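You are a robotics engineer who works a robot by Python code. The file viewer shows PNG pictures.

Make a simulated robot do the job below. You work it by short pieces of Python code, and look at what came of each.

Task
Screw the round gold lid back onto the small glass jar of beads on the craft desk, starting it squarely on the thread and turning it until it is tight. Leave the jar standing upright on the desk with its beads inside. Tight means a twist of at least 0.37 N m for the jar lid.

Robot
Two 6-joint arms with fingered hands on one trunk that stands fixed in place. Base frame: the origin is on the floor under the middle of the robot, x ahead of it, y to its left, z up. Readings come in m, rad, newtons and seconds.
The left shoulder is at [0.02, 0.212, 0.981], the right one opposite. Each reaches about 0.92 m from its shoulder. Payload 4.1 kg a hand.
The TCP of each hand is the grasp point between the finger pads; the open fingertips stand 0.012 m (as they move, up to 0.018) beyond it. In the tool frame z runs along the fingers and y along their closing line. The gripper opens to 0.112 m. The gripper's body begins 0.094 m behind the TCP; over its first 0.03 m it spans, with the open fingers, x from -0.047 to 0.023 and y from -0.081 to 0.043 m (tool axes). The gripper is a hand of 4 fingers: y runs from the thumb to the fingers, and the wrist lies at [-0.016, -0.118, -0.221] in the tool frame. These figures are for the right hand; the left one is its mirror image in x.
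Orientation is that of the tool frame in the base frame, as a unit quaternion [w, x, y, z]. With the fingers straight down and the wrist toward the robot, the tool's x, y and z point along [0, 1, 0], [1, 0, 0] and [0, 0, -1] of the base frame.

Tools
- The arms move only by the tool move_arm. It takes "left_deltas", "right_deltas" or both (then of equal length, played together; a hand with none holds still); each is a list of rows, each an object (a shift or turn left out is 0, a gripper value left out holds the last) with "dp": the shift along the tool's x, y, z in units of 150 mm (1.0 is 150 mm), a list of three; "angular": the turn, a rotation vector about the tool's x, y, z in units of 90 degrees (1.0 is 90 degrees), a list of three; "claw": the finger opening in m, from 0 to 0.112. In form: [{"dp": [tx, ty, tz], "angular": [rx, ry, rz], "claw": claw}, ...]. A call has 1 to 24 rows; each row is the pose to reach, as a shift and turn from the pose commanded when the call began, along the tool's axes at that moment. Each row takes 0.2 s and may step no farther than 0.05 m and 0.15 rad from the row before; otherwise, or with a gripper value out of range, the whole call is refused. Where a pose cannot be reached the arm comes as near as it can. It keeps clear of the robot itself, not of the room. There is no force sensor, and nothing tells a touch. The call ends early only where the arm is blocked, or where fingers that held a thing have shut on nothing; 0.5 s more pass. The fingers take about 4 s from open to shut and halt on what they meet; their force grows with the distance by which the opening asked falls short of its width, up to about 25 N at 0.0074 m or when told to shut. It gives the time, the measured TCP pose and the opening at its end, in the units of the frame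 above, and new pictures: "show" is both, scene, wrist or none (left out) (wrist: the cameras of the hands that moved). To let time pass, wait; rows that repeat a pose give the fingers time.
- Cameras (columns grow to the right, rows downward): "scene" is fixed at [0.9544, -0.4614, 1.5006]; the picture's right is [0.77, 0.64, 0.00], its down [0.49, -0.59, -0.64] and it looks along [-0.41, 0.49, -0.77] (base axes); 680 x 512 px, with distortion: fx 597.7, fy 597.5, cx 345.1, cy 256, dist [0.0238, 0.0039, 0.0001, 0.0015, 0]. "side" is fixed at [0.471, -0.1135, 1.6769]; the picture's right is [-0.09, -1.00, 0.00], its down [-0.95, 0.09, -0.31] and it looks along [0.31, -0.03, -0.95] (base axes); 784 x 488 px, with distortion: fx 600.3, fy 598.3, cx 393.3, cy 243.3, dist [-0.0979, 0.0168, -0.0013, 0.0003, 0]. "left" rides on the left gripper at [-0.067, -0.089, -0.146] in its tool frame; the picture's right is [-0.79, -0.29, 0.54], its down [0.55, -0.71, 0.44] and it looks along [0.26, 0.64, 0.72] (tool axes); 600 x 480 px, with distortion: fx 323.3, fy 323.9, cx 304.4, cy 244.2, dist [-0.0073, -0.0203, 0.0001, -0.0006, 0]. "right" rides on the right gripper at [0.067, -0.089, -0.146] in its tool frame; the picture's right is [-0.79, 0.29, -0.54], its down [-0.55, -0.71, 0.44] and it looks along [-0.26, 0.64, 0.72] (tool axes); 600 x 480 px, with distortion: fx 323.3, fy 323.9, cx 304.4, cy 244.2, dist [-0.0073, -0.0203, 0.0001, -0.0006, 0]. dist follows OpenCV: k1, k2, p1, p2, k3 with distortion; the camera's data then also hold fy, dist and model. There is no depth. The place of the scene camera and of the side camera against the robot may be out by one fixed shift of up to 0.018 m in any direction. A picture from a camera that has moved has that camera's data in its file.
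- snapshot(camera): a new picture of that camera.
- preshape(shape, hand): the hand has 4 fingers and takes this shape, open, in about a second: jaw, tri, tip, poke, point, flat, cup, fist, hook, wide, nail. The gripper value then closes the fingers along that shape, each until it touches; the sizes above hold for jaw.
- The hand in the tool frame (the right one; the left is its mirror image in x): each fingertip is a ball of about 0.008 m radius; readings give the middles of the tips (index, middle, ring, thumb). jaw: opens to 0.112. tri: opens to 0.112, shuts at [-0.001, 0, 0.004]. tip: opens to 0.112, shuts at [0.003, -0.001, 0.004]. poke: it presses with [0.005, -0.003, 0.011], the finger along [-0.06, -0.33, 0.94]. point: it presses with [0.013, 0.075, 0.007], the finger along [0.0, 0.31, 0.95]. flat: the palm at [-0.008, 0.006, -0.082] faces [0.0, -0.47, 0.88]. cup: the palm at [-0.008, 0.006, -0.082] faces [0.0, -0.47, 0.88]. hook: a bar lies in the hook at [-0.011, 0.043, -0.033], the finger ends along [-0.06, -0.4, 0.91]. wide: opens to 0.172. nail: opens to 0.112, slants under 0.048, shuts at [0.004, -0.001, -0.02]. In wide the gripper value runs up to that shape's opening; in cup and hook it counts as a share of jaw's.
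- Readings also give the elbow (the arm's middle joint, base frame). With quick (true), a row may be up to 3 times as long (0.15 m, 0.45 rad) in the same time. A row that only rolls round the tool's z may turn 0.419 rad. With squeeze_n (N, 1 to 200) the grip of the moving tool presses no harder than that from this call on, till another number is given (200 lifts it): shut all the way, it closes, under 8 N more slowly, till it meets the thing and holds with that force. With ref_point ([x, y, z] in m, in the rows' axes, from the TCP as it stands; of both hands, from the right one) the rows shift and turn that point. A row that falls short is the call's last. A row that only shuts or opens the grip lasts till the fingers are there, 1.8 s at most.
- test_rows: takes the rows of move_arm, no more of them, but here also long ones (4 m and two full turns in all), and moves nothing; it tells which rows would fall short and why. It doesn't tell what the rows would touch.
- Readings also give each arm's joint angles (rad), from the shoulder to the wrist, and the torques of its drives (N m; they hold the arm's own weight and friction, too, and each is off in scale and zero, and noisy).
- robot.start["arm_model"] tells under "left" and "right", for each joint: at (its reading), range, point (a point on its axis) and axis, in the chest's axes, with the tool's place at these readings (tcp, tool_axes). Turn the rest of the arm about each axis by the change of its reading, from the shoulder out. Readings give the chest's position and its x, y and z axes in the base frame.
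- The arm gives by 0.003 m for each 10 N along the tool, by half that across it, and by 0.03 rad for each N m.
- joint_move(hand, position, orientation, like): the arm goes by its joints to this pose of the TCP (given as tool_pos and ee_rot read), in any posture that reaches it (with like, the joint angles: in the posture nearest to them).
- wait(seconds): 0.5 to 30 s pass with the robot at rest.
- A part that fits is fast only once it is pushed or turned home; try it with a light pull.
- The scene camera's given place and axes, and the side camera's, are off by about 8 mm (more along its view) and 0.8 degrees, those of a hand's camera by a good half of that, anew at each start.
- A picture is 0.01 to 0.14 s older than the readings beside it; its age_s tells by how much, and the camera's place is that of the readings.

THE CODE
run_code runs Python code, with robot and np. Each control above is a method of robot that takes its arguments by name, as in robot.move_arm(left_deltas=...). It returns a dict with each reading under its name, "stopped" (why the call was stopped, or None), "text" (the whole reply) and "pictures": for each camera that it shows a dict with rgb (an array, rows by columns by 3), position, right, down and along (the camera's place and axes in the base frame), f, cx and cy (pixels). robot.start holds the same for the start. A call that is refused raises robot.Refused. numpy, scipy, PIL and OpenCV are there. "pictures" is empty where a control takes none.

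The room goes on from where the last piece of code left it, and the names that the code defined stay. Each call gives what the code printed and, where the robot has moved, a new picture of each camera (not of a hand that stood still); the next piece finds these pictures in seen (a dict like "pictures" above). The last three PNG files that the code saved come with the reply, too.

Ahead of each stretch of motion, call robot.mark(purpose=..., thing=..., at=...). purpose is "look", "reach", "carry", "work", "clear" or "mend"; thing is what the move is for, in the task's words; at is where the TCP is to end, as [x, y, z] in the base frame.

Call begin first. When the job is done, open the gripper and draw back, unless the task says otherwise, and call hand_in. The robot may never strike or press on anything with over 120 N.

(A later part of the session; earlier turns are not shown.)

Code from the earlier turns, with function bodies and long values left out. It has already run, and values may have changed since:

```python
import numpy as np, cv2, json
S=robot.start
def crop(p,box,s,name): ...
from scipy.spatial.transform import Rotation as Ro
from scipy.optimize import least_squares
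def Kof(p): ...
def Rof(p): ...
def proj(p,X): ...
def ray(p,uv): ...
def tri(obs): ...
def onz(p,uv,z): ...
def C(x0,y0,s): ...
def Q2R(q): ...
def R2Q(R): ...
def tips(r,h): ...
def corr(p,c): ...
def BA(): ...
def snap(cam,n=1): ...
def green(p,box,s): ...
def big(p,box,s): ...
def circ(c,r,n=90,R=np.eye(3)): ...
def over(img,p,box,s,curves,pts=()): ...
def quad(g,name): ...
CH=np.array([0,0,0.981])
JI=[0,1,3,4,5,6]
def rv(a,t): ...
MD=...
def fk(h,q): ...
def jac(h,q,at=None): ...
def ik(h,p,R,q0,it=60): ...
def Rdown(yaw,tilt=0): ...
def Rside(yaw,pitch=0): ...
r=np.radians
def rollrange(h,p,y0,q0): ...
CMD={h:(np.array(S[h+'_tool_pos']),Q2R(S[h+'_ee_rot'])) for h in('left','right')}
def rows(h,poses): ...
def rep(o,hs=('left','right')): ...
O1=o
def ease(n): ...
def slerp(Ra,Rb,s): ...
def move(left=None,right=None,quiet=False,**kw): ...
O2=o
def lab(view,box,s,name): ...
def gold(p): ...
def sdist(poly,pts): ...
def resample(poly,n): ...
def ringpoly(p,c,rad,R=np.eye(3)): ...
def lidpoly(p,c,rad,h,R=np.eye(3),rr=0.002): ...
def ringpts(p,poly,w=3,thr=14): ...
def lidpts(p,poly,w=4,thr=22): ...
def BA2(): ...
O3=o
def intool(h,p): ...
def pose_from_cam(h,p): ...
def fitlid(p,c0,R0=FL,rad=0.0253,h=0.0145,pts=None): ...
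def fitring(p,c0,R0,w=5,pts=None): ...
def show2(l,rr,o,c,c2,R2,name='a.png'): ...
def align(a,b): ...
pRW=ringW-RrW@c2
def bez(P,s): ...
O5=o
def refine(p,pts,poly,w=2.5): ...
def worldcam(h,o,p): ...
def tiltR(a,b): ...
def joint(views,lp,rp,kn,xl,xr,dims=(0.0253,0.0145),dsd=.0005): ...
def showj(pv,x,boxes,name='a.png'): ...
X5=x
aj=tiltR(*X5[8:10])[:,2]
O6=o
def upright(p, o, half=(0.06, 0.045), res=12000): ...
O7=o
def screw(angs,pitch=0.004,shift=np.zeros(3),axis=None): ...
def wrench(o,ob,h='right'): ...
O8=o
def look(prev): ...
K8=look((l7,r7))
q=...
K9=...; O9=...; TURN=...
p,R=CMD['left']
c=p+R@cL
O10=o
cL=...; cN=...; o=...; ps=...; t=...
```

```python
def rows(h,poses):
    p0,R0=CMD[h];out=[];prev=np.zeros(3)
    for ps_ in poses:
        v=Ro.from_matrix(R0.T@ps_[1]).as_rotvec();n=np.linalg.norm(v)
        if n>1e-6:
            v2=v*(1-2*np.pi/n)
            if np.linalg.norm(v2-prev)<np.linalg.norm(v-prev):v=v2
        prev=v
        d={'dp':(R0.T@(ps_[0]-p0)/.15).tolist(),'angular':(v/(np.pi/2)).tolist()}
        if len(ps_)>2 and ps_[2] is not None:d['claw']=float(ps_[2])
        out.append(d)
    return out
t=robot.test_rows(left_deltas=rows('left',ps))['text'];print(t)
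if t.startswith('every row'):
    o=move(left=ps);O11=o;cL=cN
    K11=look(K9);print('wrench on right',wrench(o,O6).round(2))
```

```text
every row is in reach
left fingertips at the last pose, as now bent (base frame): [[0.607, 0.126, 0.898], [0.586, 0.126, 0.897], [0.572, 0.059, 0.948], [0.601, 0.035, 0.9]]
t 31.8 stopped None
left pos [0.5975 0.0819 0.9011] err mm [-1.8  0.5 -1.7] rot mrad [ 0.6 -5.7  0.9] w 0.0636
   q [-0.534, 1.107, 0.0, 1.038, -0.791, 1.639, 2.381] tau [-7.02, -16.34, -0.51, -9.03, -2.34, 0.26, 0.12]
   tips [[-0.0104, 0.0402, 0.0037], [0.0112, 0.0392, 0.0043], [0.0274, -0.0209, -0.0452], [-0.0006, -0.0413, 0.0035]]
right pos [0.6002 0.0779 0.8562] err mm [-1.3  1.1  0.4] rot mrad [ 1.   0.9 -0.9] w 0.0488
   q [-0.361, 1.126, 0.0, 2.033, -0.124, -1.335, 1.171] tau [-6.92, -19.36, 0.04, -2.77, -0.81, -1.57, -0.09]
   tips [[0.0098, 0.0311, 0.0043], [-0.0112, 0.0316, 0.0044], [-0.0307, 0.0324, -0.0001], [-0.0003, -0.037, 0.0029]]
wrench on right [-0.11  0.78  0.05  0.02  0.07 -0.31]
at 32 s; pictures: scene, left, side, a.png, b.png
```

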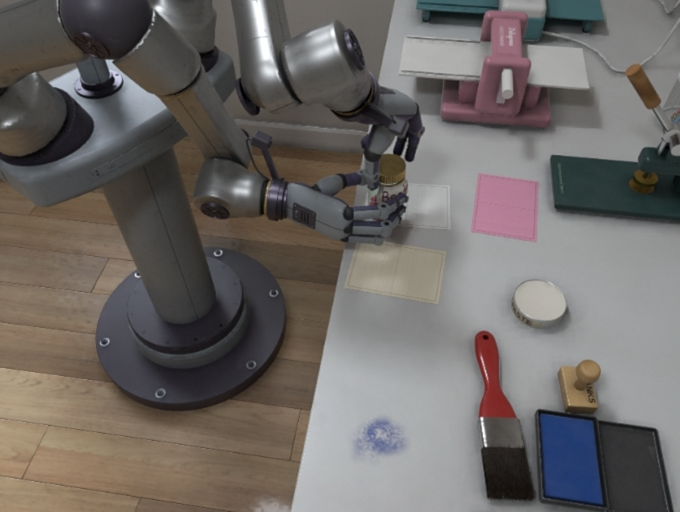

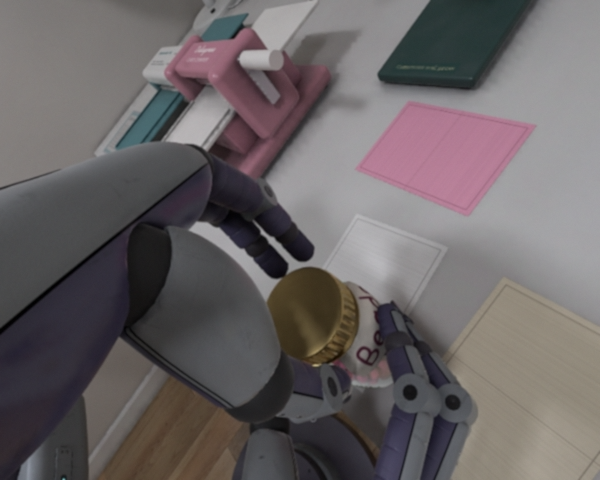

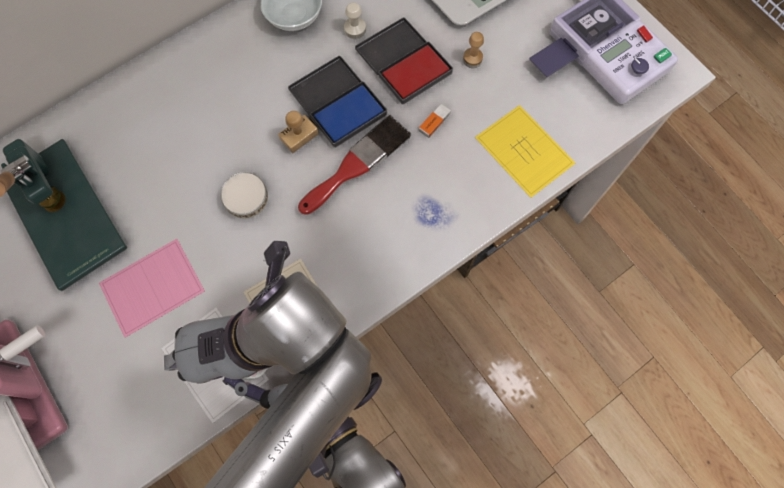

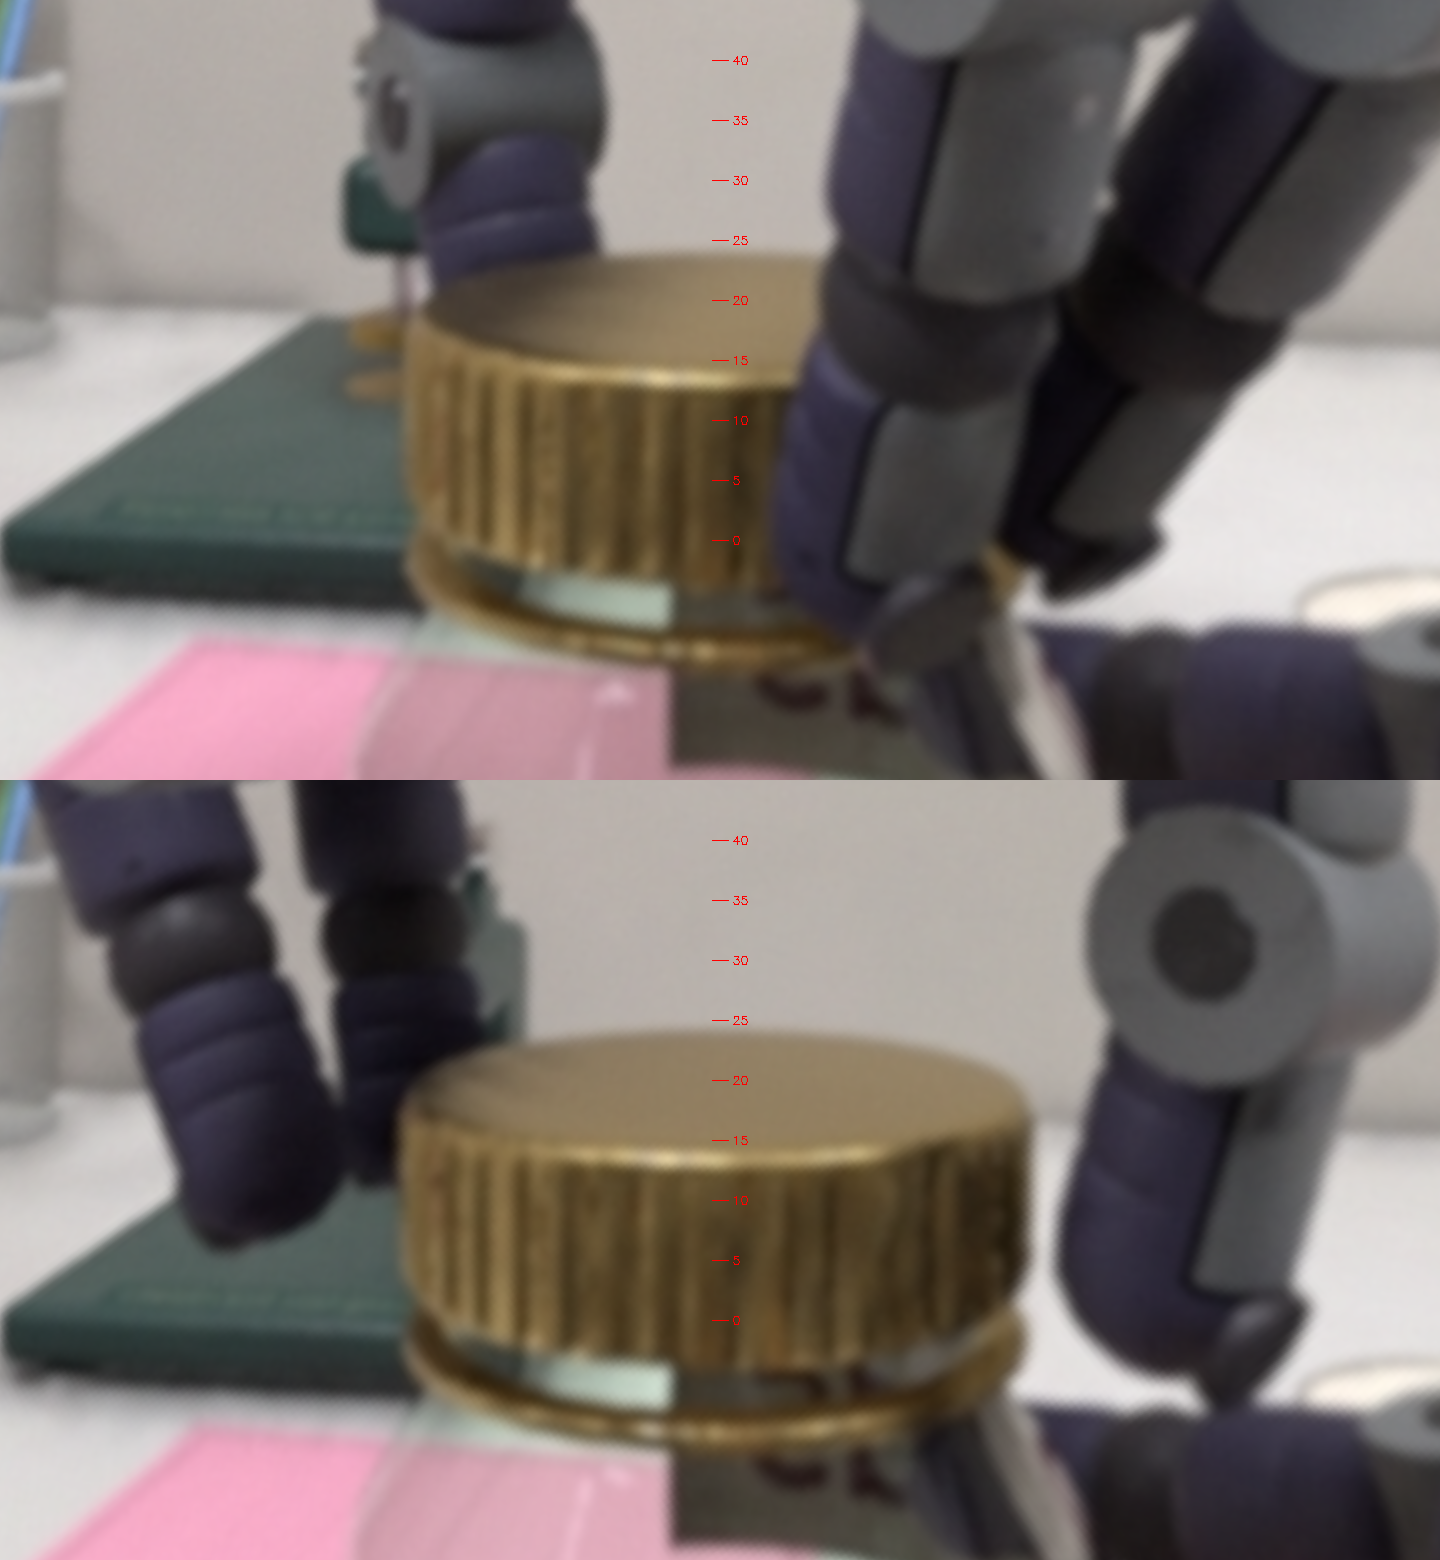

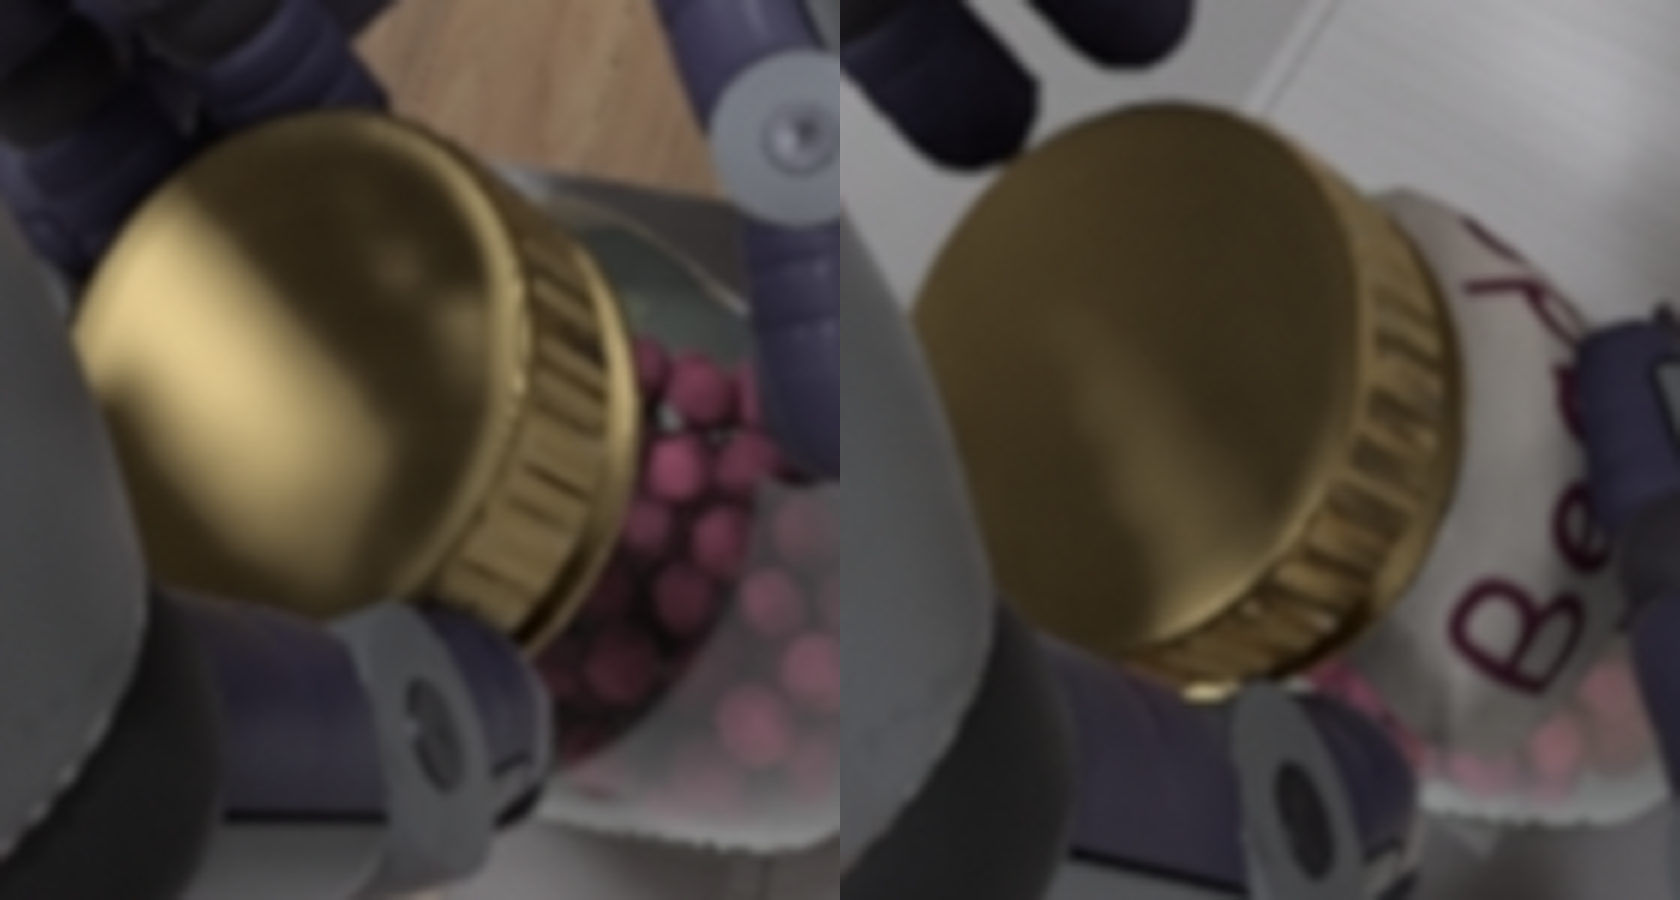

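```python
o=move(left=[(*CMD['left'],0.0)],squeeze_n=20);O12=o
print('wrench on right',wrench(o,O6).round(2))
def centre3(o):
    T=np.array(o['left_fingertips'])[[0,1,3],:2]
    return least_squares(lambda x:np.linalg.norm(T-x[:2],axis=1)-x[2],[0,0,.03]).x
print('tips centre',centre3(o),'first grip',centre3(O9))
cL=np.array([0,-0.003,0.0101])
ps=screw(np.cumsum([5]+[8.4]*9+[5]),pitch=.0041)
robot.mark(purpose='work',thing='round gold lid: screw clockwise until tight',at=ps[-1][0].tolist())
o=move(left=ps);O13=o;TURN+=85.6
K13=look(K11);print(TURN,'wrench on right',wrench(o,O6).round(2))
```

```text
t 33.5 stopped None
left pos [0.5977 0.0817 0.9011] err mm [-1.6  0.3 -1.7] rot mrad [-1.5 -3.7 -3.1] w 0.0404
   q [-0.534, 1.107, 0.0, 1.038, -0.792, 1.637, 2.379] tau [-6.4, -16.7, -0.56, -8.75, -2.21, 0.35, 0.14]
   tips [[-0.0083, 0.0273, 0.0044], [0.0111, 0.0278, 0.0041], [0.0276, -0.0235, -0.0546], [-0.0001, -0.0316, 0.0039]]
right pos [0.6002 0.0782 0.8562] err mm [-1.3  1.4  0.4] rot mrad [-1.6  2.5  0.2] w 0.049
   q [-0.361, 1.126, 0.0, 2.033, -0.124, -1.335, 1.169] tau [-5.99, -19.58, 0.2, -2.44, -0.6, -1.71, -0.03]
   tips [[0.0098, 0.0311, 0.0043], [-0.0112, 0.0316, 0.0044], [-0.0307, 0.0324, -0.0001], [-0.0003, -0.037, 0.0029]]
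wrench on right [ 0.91  3.34 -0.06  0.02  0.08 -0.51]
tips centre [ 0.0021 -0.0013  0.0304] first grip [-0.0001 -0.0041  0.0302]
t 36.4 stopped None
left pos [0.6008 0.08   0.9005] err mm [-1.6  1.3 -1.4] rot mrad [ 3.3 -1.9 10.6] w 0.0388
   q [-0.358, 0.658, 0.0, 1.925, -1.573, 0.564, 1.782] tau [-6.15, -12.9, -0.72, -10.92, -1.98, -0.8, -0.1]
   tips [[-0.0087, 0.0274, 0.0048], [0.0117, 0.0244, 0.0045], [0.0266, -0.0248, -0.0634], [-0.0021, -0.0311, 0.0029]]
right pos [0.6011 0.0758 0.855 ] err mm [-0.4 -1.  -0.8] rot mrad [  4.   10.5 -18.8] w 0.0478
   q [-0.368, 1.127, 0.0, 2.032, -0.096, -1.337, 1.171] tau [-9.84, -19.22, -0.32, -2.08, -1.99, -1.67, -0.19]
   tips [[0.0096, 0.0315, 0.0041], [-0.0112, 0.0316, 0.0044], [-0.0313, 0.0309, 0.0], [0.0008, -0.037, 0.0036]]
290.9 wrench on right [ 4.15 -2.   -1.7  -0.05  0.04 -0.34]
at 36 s; pictures: scene, left, side, a.png, b.png
```

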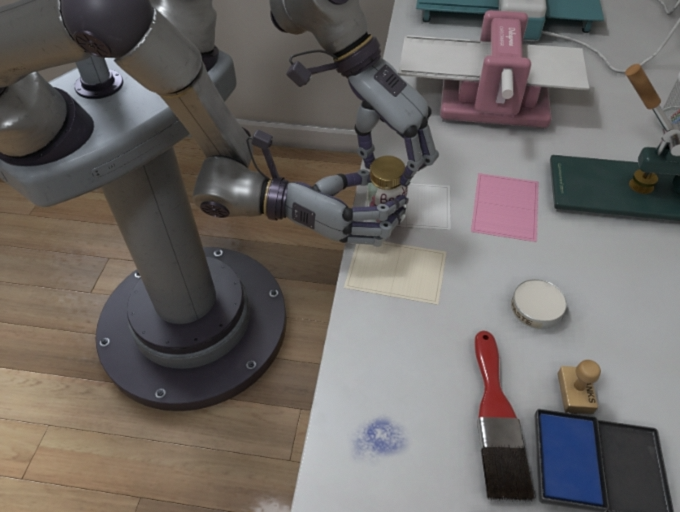

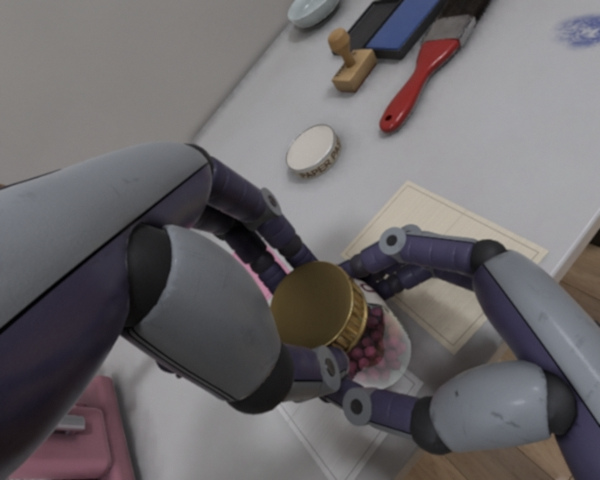

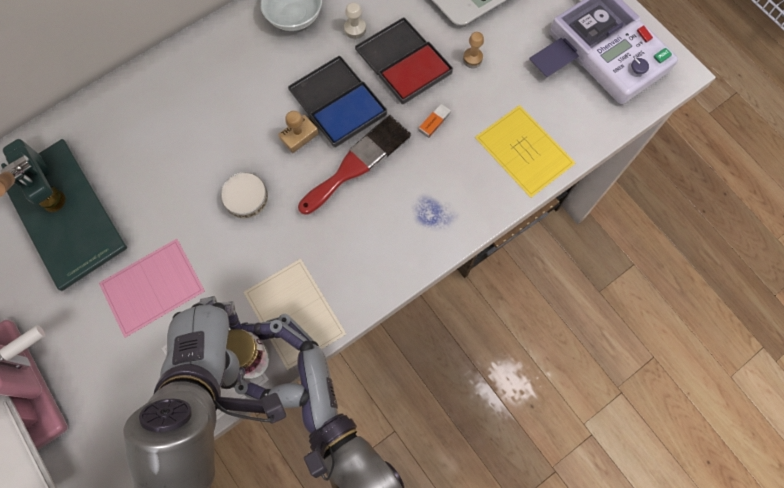

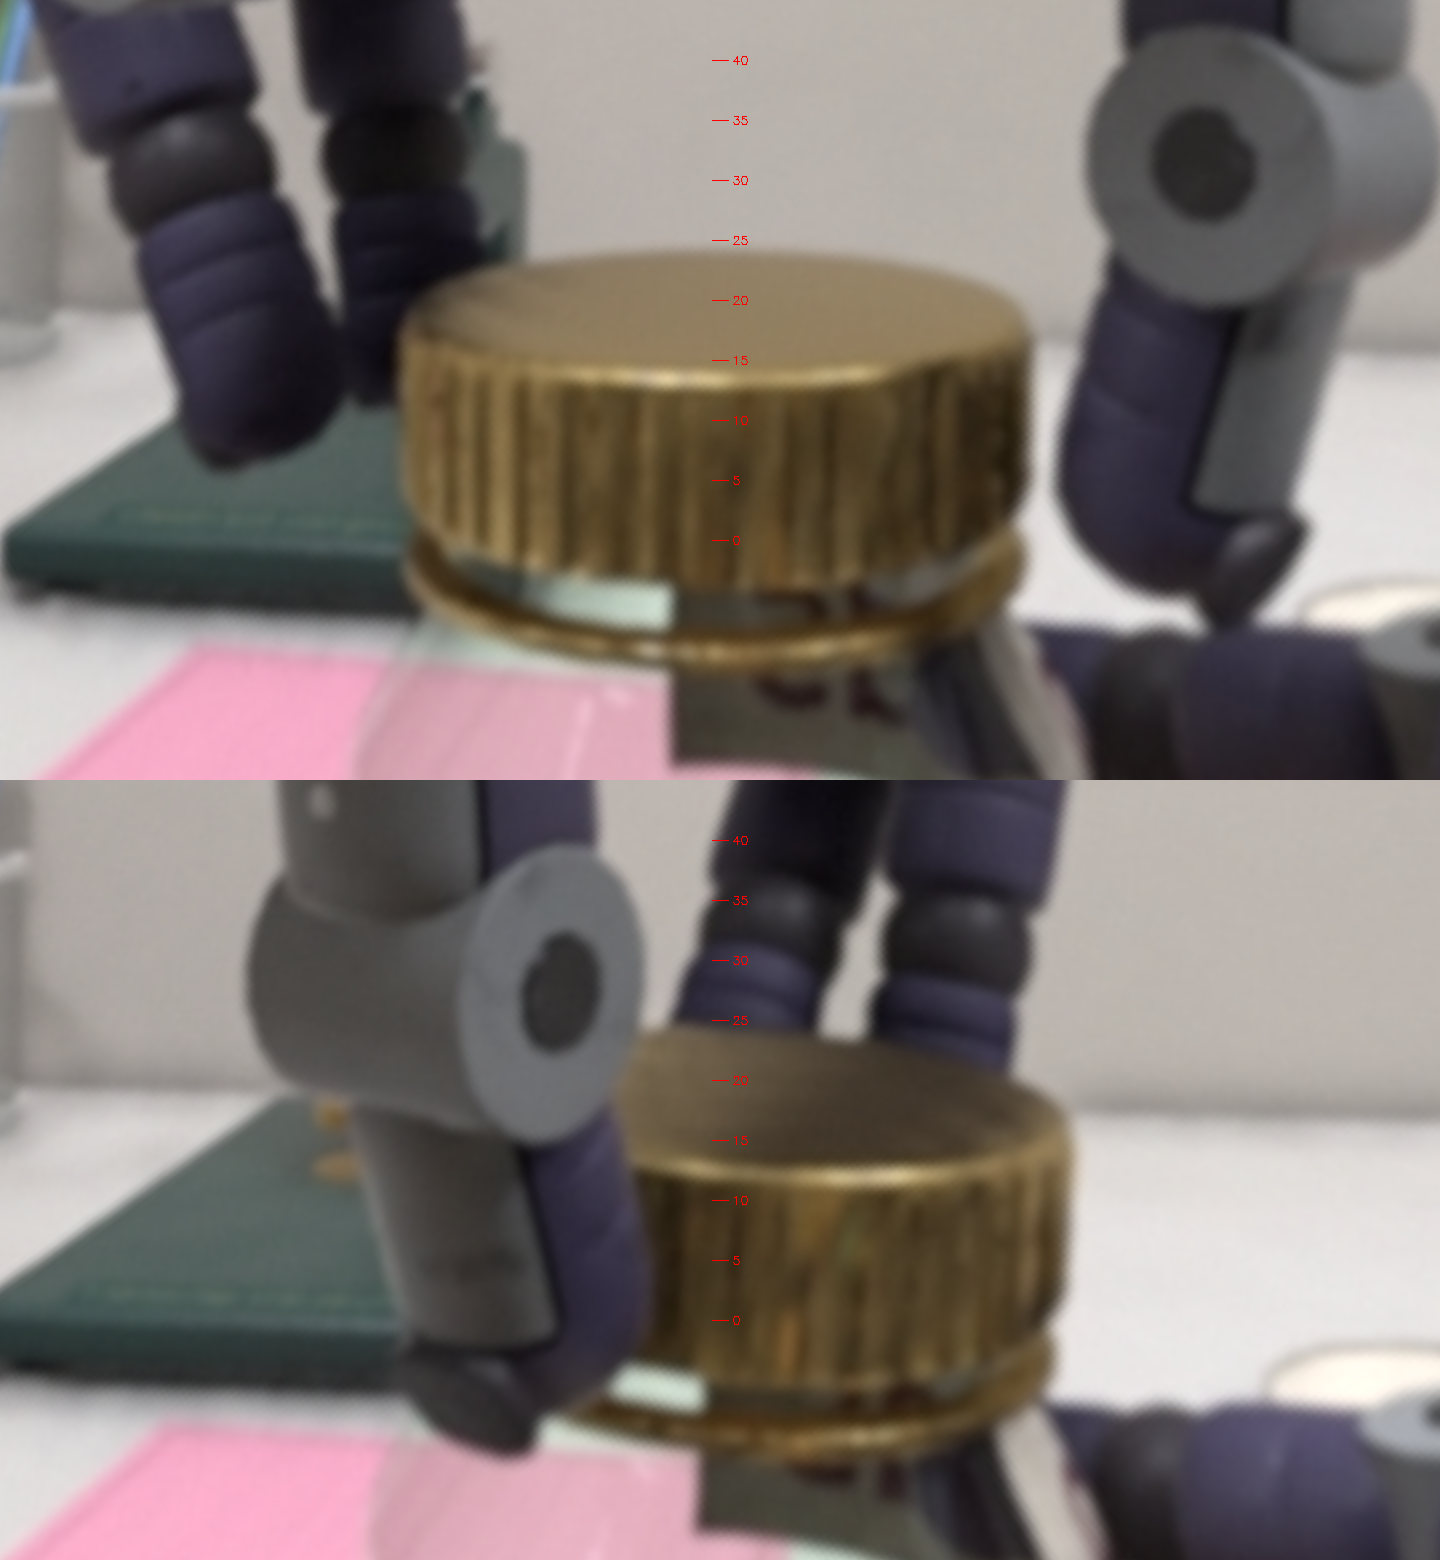

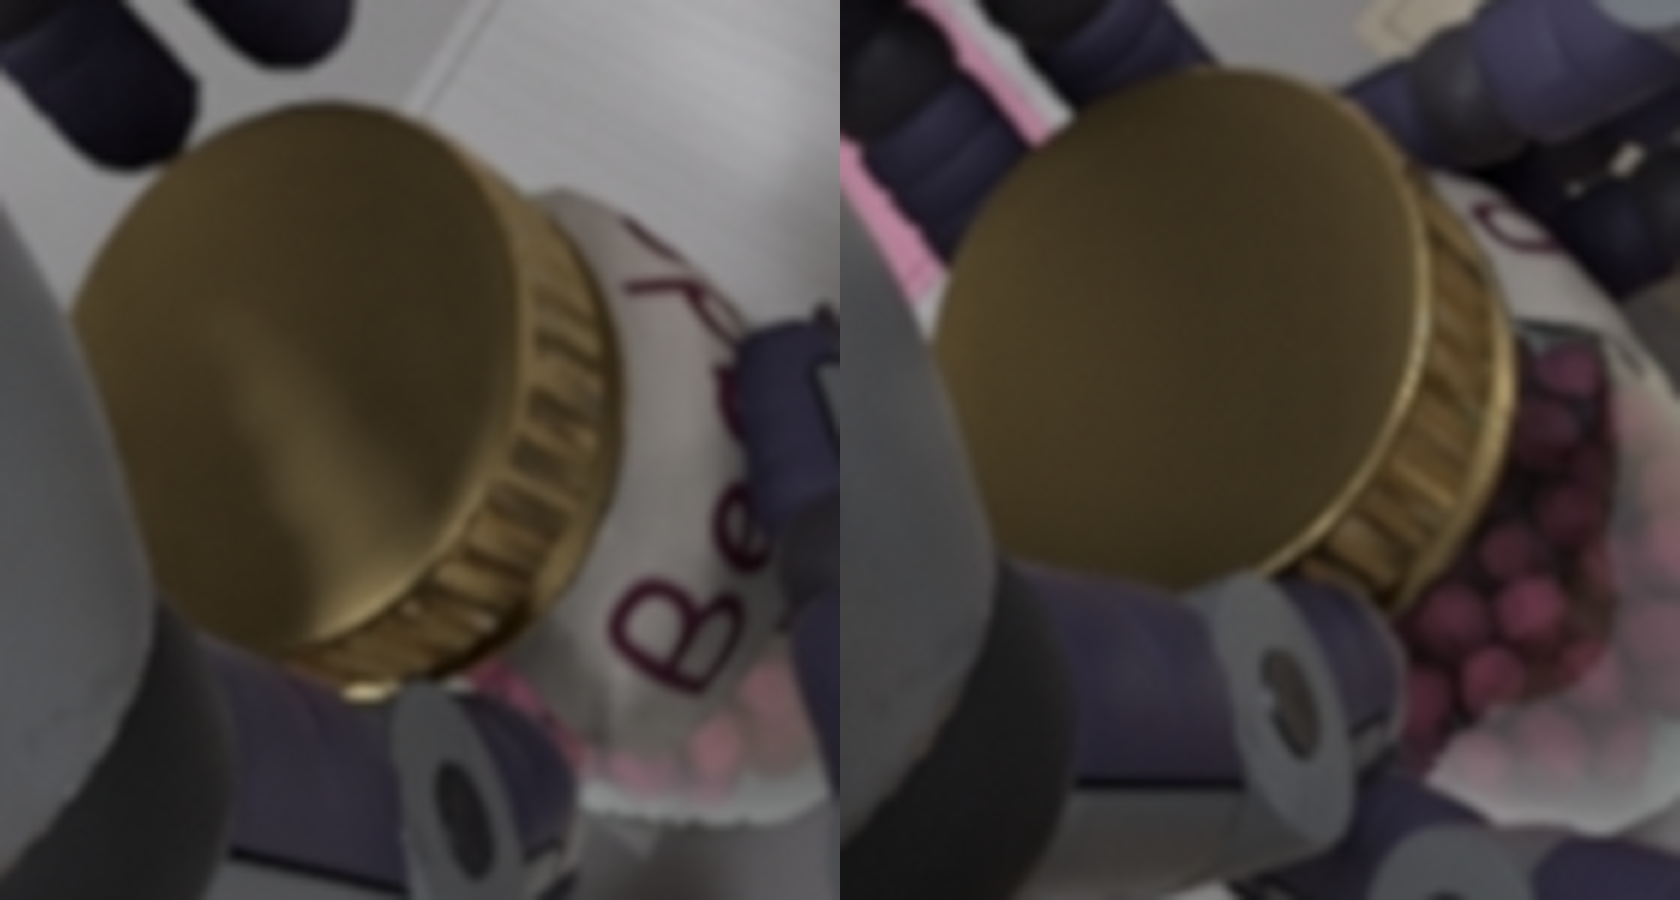

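```python
def links(h,q):
    m=MD[h];R=np.eye(3);t=np.zeros(3);out=[]
    for i in JI:
        pt=R@m['pt'][i]+t+CH;ax=R@m['ax'][i]
        Ri=rv(m['ax'][i],q[i]-m['at'][i]);t=R@(m['pt'][i]-Ri@m['pt'][i])+t;R=R@Ri;out.append((pt,ax,R.copy()))
    return out
def greg(h,q):
    Lk=links(h,q);Y=np.zeros((6,30))
    for j,(pj,aj_,_) in enumerate(Lk):
        Y[j,24+j]=1
        for k in range(j,6):
            pk,_,Rk=Lk[k];g=np.cross([0,0,9.81],aj_)
            Y[j,4*k]=g@(pk-pj);Y[j,4*k+1:4*k+4]=g@Rk
    return Y
def est(free,loaded):
    ds=[(n,o,False) for n,o in free.items()]+[(n,o,True) for n,o in loaded.items()];sg=np.array([.3,.4,.25,.09,.07,.03]);at=X5[5:8]+[0,0,.011]
    pre_=[{h:(greg(h,np.array(o[h+'_joint angles'])),jac(h,np.array(o[h+'_joint angles']),at=at)[2],np.array(o[h+'_joint torques'])[JI]) for h in('left','right')} for n,o,l in ds]
    atW=[np.linalg.norm(np.array(o['right_tool_pos'])-pRW)<.02 for n,o,l in ds]
    ps=np.r_[np.tile([3,.5,.5,.5],6),.6,.8,.5,.15,.15,.05];nl=len(loaded)
    def res(x):
        th={'left':x[:30],'right':x[30:60]};sc={'left':x[60:66],'right':x[66:72]};w=x[72:].reshape(-1,6);out=[];k=0
        for (n,o,l),pp,aw in zip(ds,pre_,atW):
            for h,s in(('left',1),('right',-1)):
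                if h=='right' and not aw:continue
                Y,Jm,tau=pp[h];m=Y@th[h]+(s*Jm.T@w[k] if l else 0);out+=list((m*(1+sc[h])-tau)/sg)
            k+=l
        return np.r_[out,x[:30]/ps,x[30:60]/ps,x[60:72]/.06,(w/np.array([10,10,10,.3,.3,2])).ravel()]
    s=least_squares(res,np.zeros(72+6*nl));sd=np.sqrt(np.diag(np.linalg.inv(s.jac.T@s.jac)))[72:].reshape(-1,6)
    print('chi2',round(2*s.cost,1),'dof',len(s.fun)-len(s.x))
    for n,w,e in zip(loaded,s.x[72:].reshape(-1,6),sd):print(n,'F',w[:3].round(1),'M',w[3:].round(2),'sd Mz',e[5].round(2))
FREE=dict(S=S,O1=O1,O2=O2,O3=O3,O5=O5,O6=O6,O10=O10,O11=O11);LOADED=dict(O7=O7,O8=O8,O9=O9,O12=O12,O13=O13)
est(FREE,LOADED);print(centre3(O13))
```

```text
chi2 127.5 dof 132
O7 F [ 0.9 -0.6 -4.2] M [-0.04 -0.08  0.  ] sd Mz 0.07
O8 F [ 0.7  0.  -4.1] M [-0.01  0.12 -0.05] sd Mz 0.07
O9 F [ 2.   0.8 -5.4] M [-0.02  0.04 -0.  ] sd Mz 0.05
O12 F [-0.1  0.8 -0.1] M [-0.    0.04  0.  ] sd Mz 0.06
O13 F [ 4.9 -1.1 -1.5] M [-0.07  0.04 -0.52] sd Mz 0.06
[-0.0025 -0.0015  0.0296]
at 36 s; pictures: none, as the robot has not moved
```

```python
cL=np.array([-0.0025,-0.0015,0.0101])
ps=[(a,b,0.0) for a,b in screw(np.array([.5,2.,3.8,5.5,7.]),pitch=.0041,shift=np.array([-.0012,0,0]))]
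o=move(left=ps,squeeze_n=200);O14=o;TURN+=7
K14=look(K13);LOADED['O14']=O14;est(FREE,LOADED);print(centre3(o))
```

```text
t 37.9 stopped None
left pos [0.6003 0.0799 0.9007] err mm [-1.3  1.3 -1.1] rot mrad [ 5.2  1.2 12.4] w 0.0352
   q [-0.326, 0.642, 0.0, 1.936, -1.609, 0.476, 1.689] tau [-6.57, -13.18, -0.57, -10.25, -1.84, -0.97, 0.02]
   tips [[-0.0087, 0.0274, 0.0048], [0.0113, 0.0222, 0.003], [0.0266, -0.0248, -0.0634], [0.0071, -0.0289, 0.0019]]
right pos [0.6014 0.0769 0.8565] err mm [-0.1  0.1  0.7] rot mrad [  5.5   8.4 -14.8] w 0.0479
   q [-0.367, 1.126, 0.0, 2.033, -0.101, -1.337, 1.173] tau [-8.85, -19.22, -0.06, -2.08, -2.02, -1.3, -0.28]
   tips [[0.0096, 0.0315, 0.0041], [-0.0112, 0.0316, 0.0044], [-0.0305, 0.0316, 0.0], [0.0007, -0.0358, 0.0039]]
chi2 142.3 dof 144
O7 F [ 0.9 -0.6 -4.2] M [-0.04 -0.08  0.  ] sd Mz 0.07
O8 F [ 0.7  0.1 -4. ] M [-0.02  0.14 -0.05] sd Mz 0.07
O9 F [ 1.9  0.8 -5.4] M [-0.01  0.02  0.  ] sd Mz 0.05
O12 F [-0.   0.8 -0.1] M [-0.01  0.05  0.01] sd Mz 0.06
O13 F [ 4.8 -1.  -1.3] M [-0.1   0.07 -0.53] sd Mz 0.06
O14 F [ 3.2 -2.1 -0.3] M [-0.02  0.04 -0.38] sd Mz 0.07
[-0.0057 -0.0021  0.0297]
at 38 s; pictures: scene, left, side, a.png, b.png
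```

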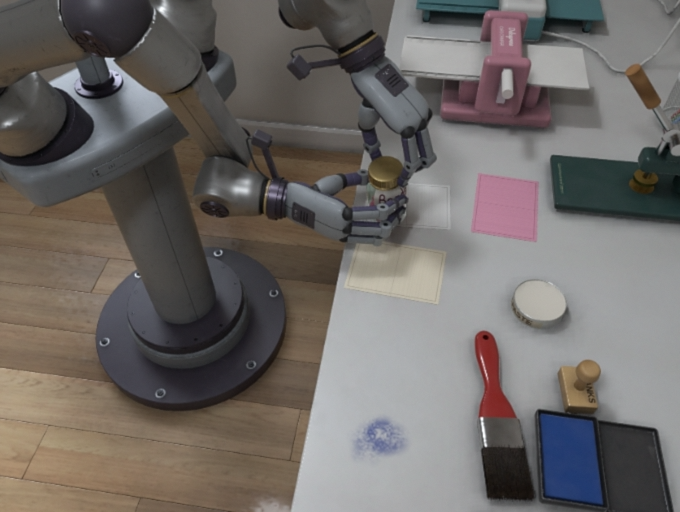

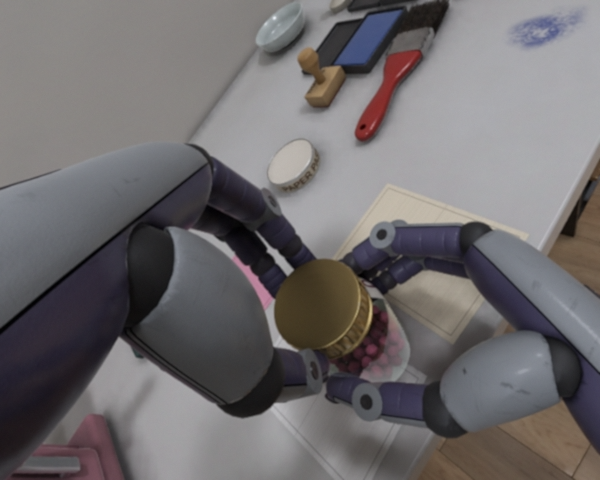

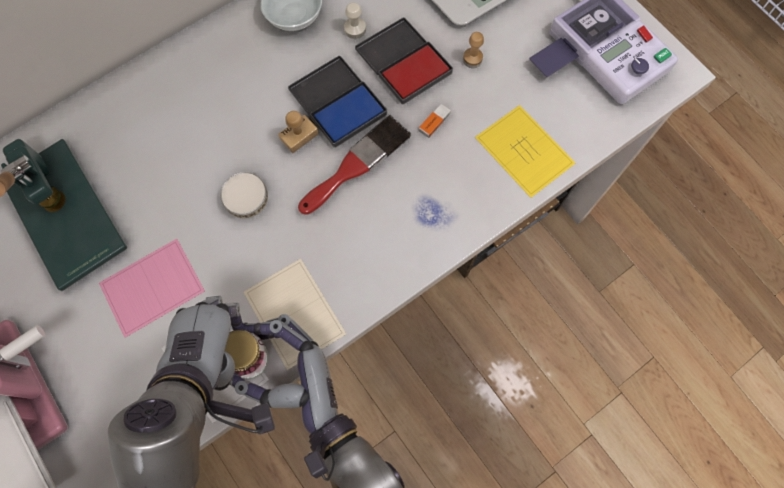

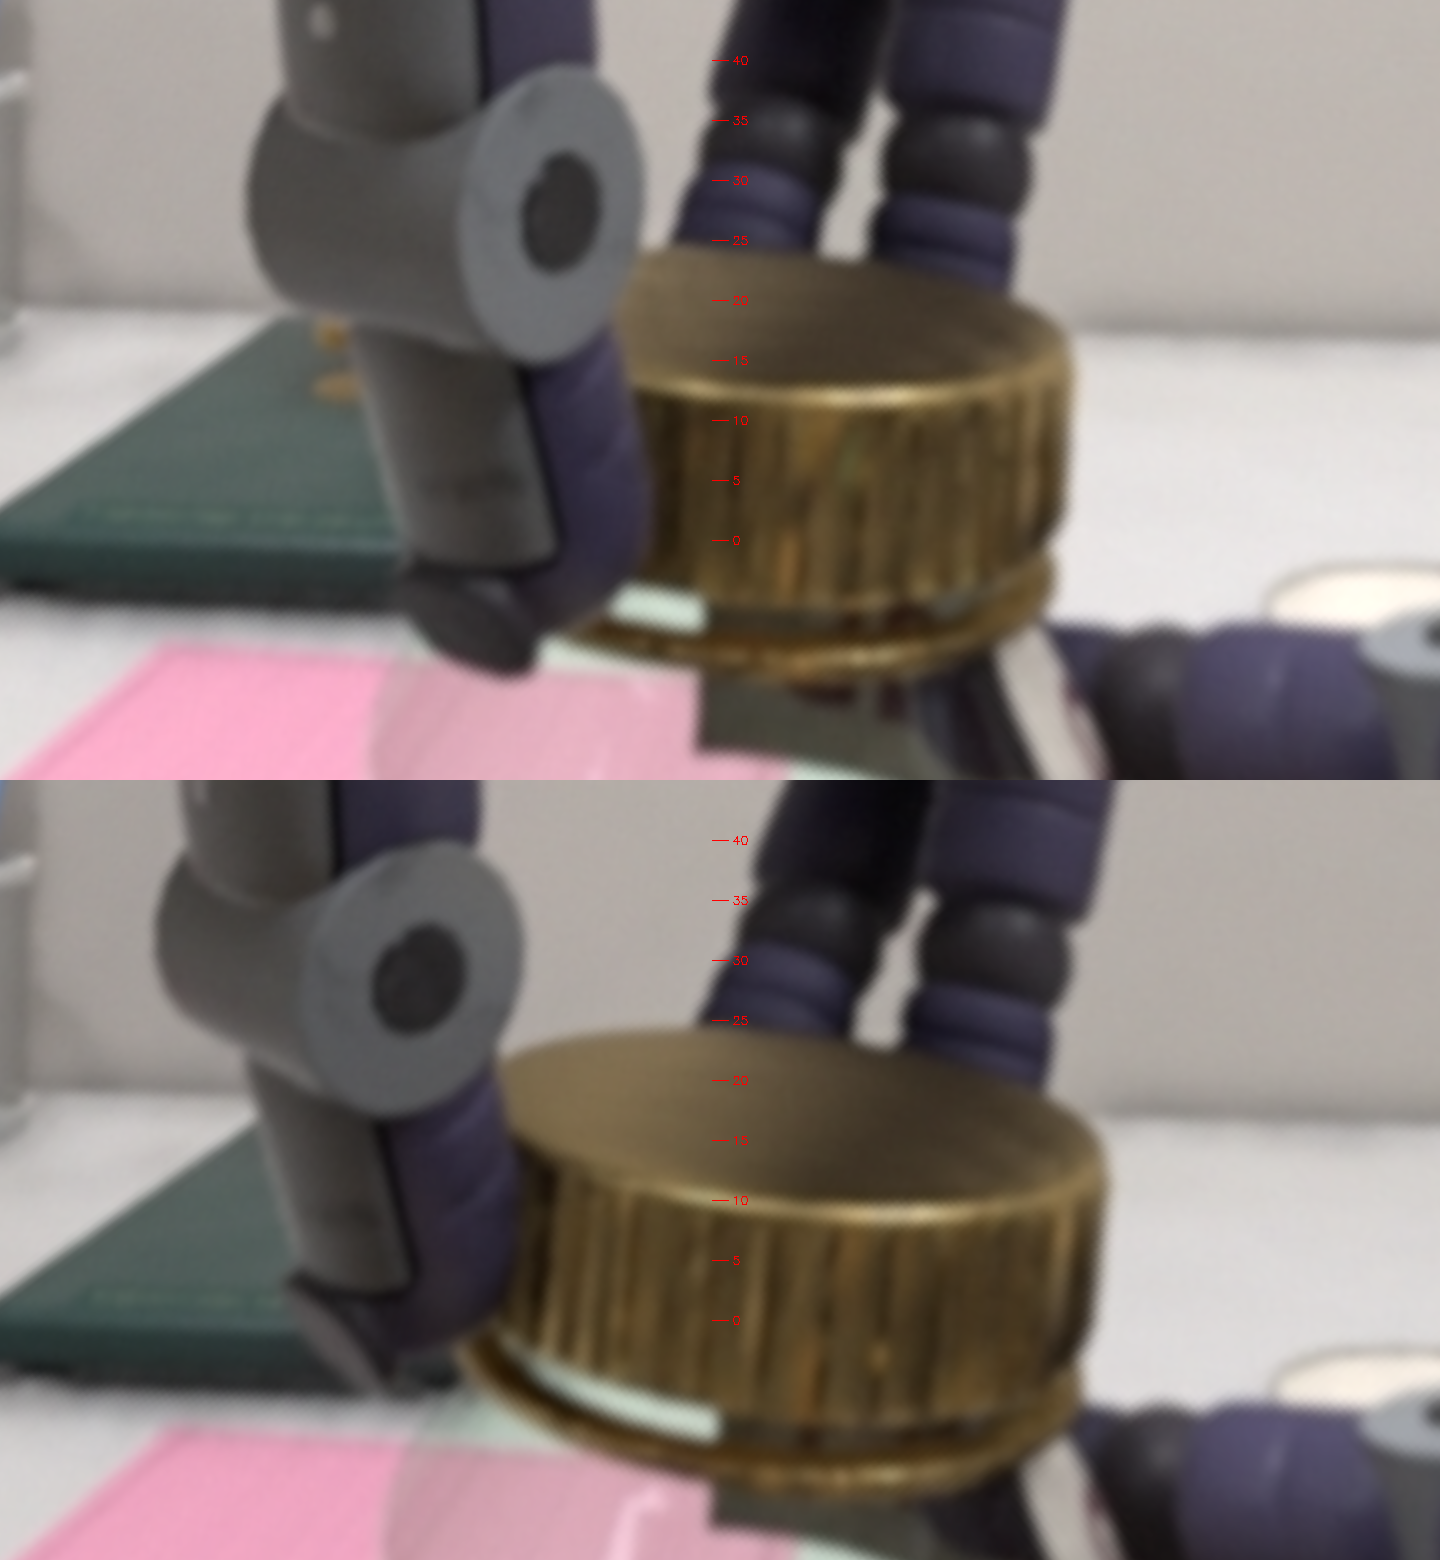

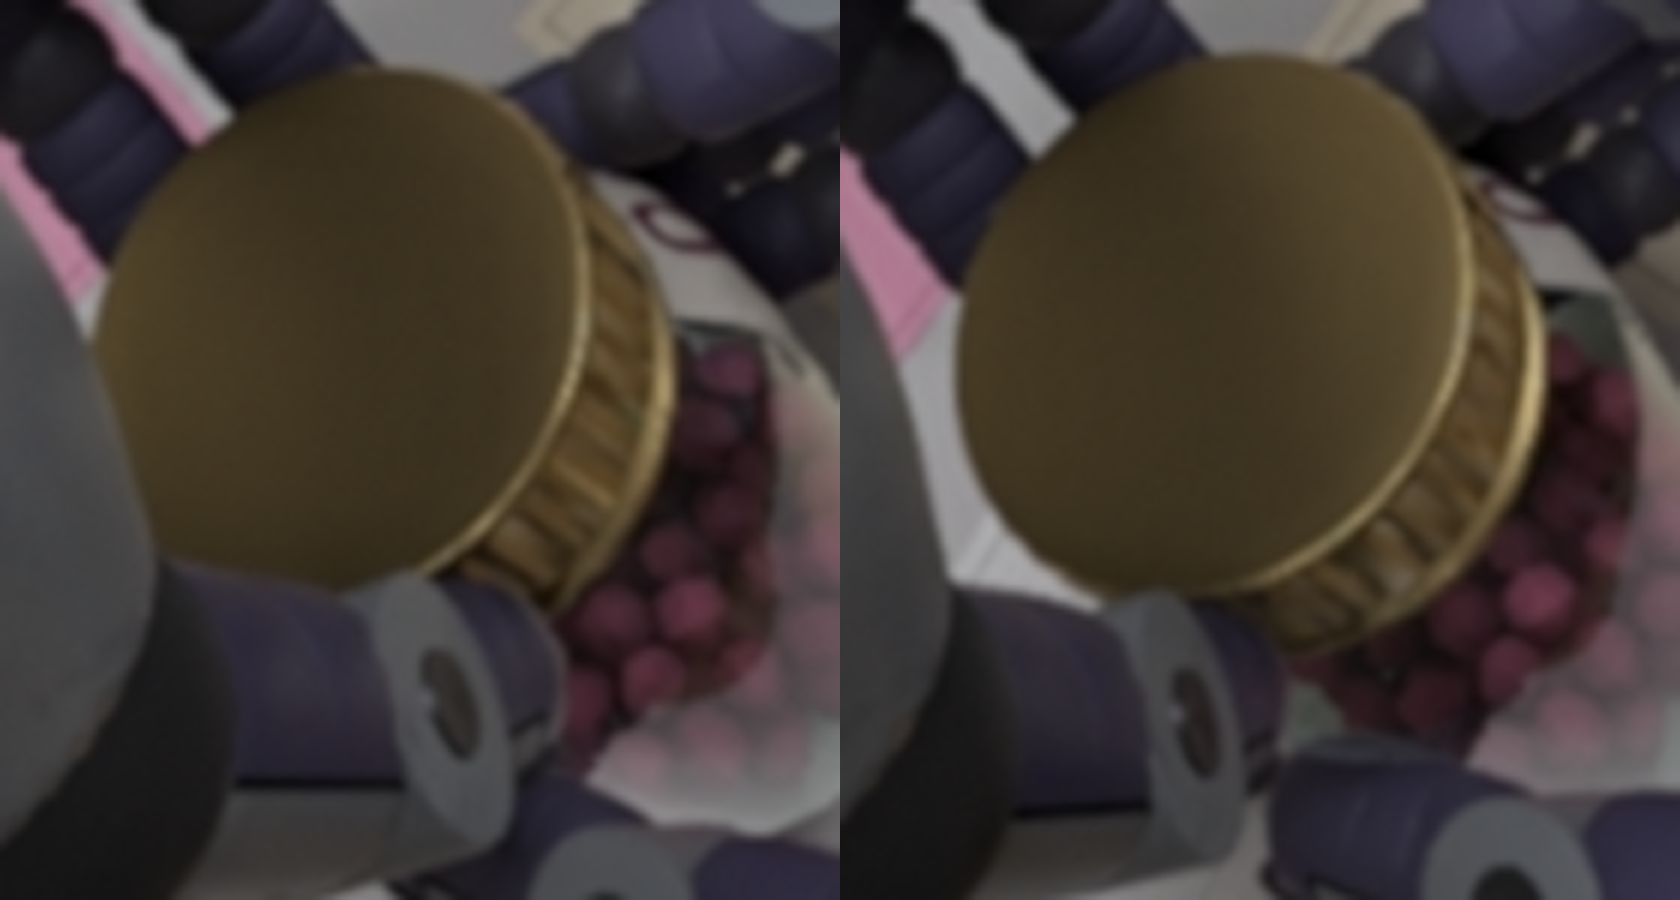

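```python
robot.mark(purpose='clear',thing='round gold lid',at=CMD['left'][0].tolist())
o=move(left=[(*CMD['left'],0.072)]);O15=o
K15=look(K14);FREE['O15']=O15;est(FREE,LOADED)
```

```text
t 39.6 stopped None
left pos [0.6012 0.0787 0.9013] err mm [-0.4  0.1 -0.5] rot mrad [2.5 4.  1.1] w 0.0721
   q [-0.325, 0.644, 0.0, 1.932, -1.606, 0.466, 1.676] tau [-5.71, -13.11, -0.65, -9.67, -1.0, -0.24, 0.15]
   tips [[-0.0103, 0.0437, 0.0059], [0.0108, 0.0426, 0.0043], [0.0267, -0.0224, -0.0451], [-0.0003, -0.045, 0.0027]]
right pos [0.6001 0.0775 0.8572] err mm [-1.4  0.7  1.4] rot mrad [1.2 1.  1.4] w 0.0482
   q [-0.361, 1.126, 0.0, 2.033, -0.124, -1.337, 1.171] tau [-6.67, -19.48, 0.14, -2.69, -0.76, -1.64, -0.04]
   tips [[0.0092, 0.0315, 0.0045], [-0.0119, 0.0332, 0.0058], [-0.0311, 0.0328, 0.0007], [-0.0019, -0.0356, 0.0027]]
chi2 149.0 dof 156
O7 F [ 0.9 -0.6 -4.3] M [-0.03 -0.1  -0.01] sd Mz 0.07
O8 F [ 0.6 -0.1 -4.1] M [ 0.01  0.1  -0.04] sd Mz 0.06
O9 F [ 1.8  0.7 -5.4] M [-0.    0.01  0.01] sd Mz 0.05
O12 F [-0.1  0.8 -0.1] M [0.   0.03 0.  ] sd Mz 0.06
O13 F [ 4.7 -1.1 -1.4] M [-0.07  0.04 -0.52] sd Mz 0.06
O14 F [ 3.1 -2.2 -0.4] M [ 0.    0.   -0.37] sd Mz 0.06
at 40 s; pictures: scene, left, side, a.png, b.png
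```

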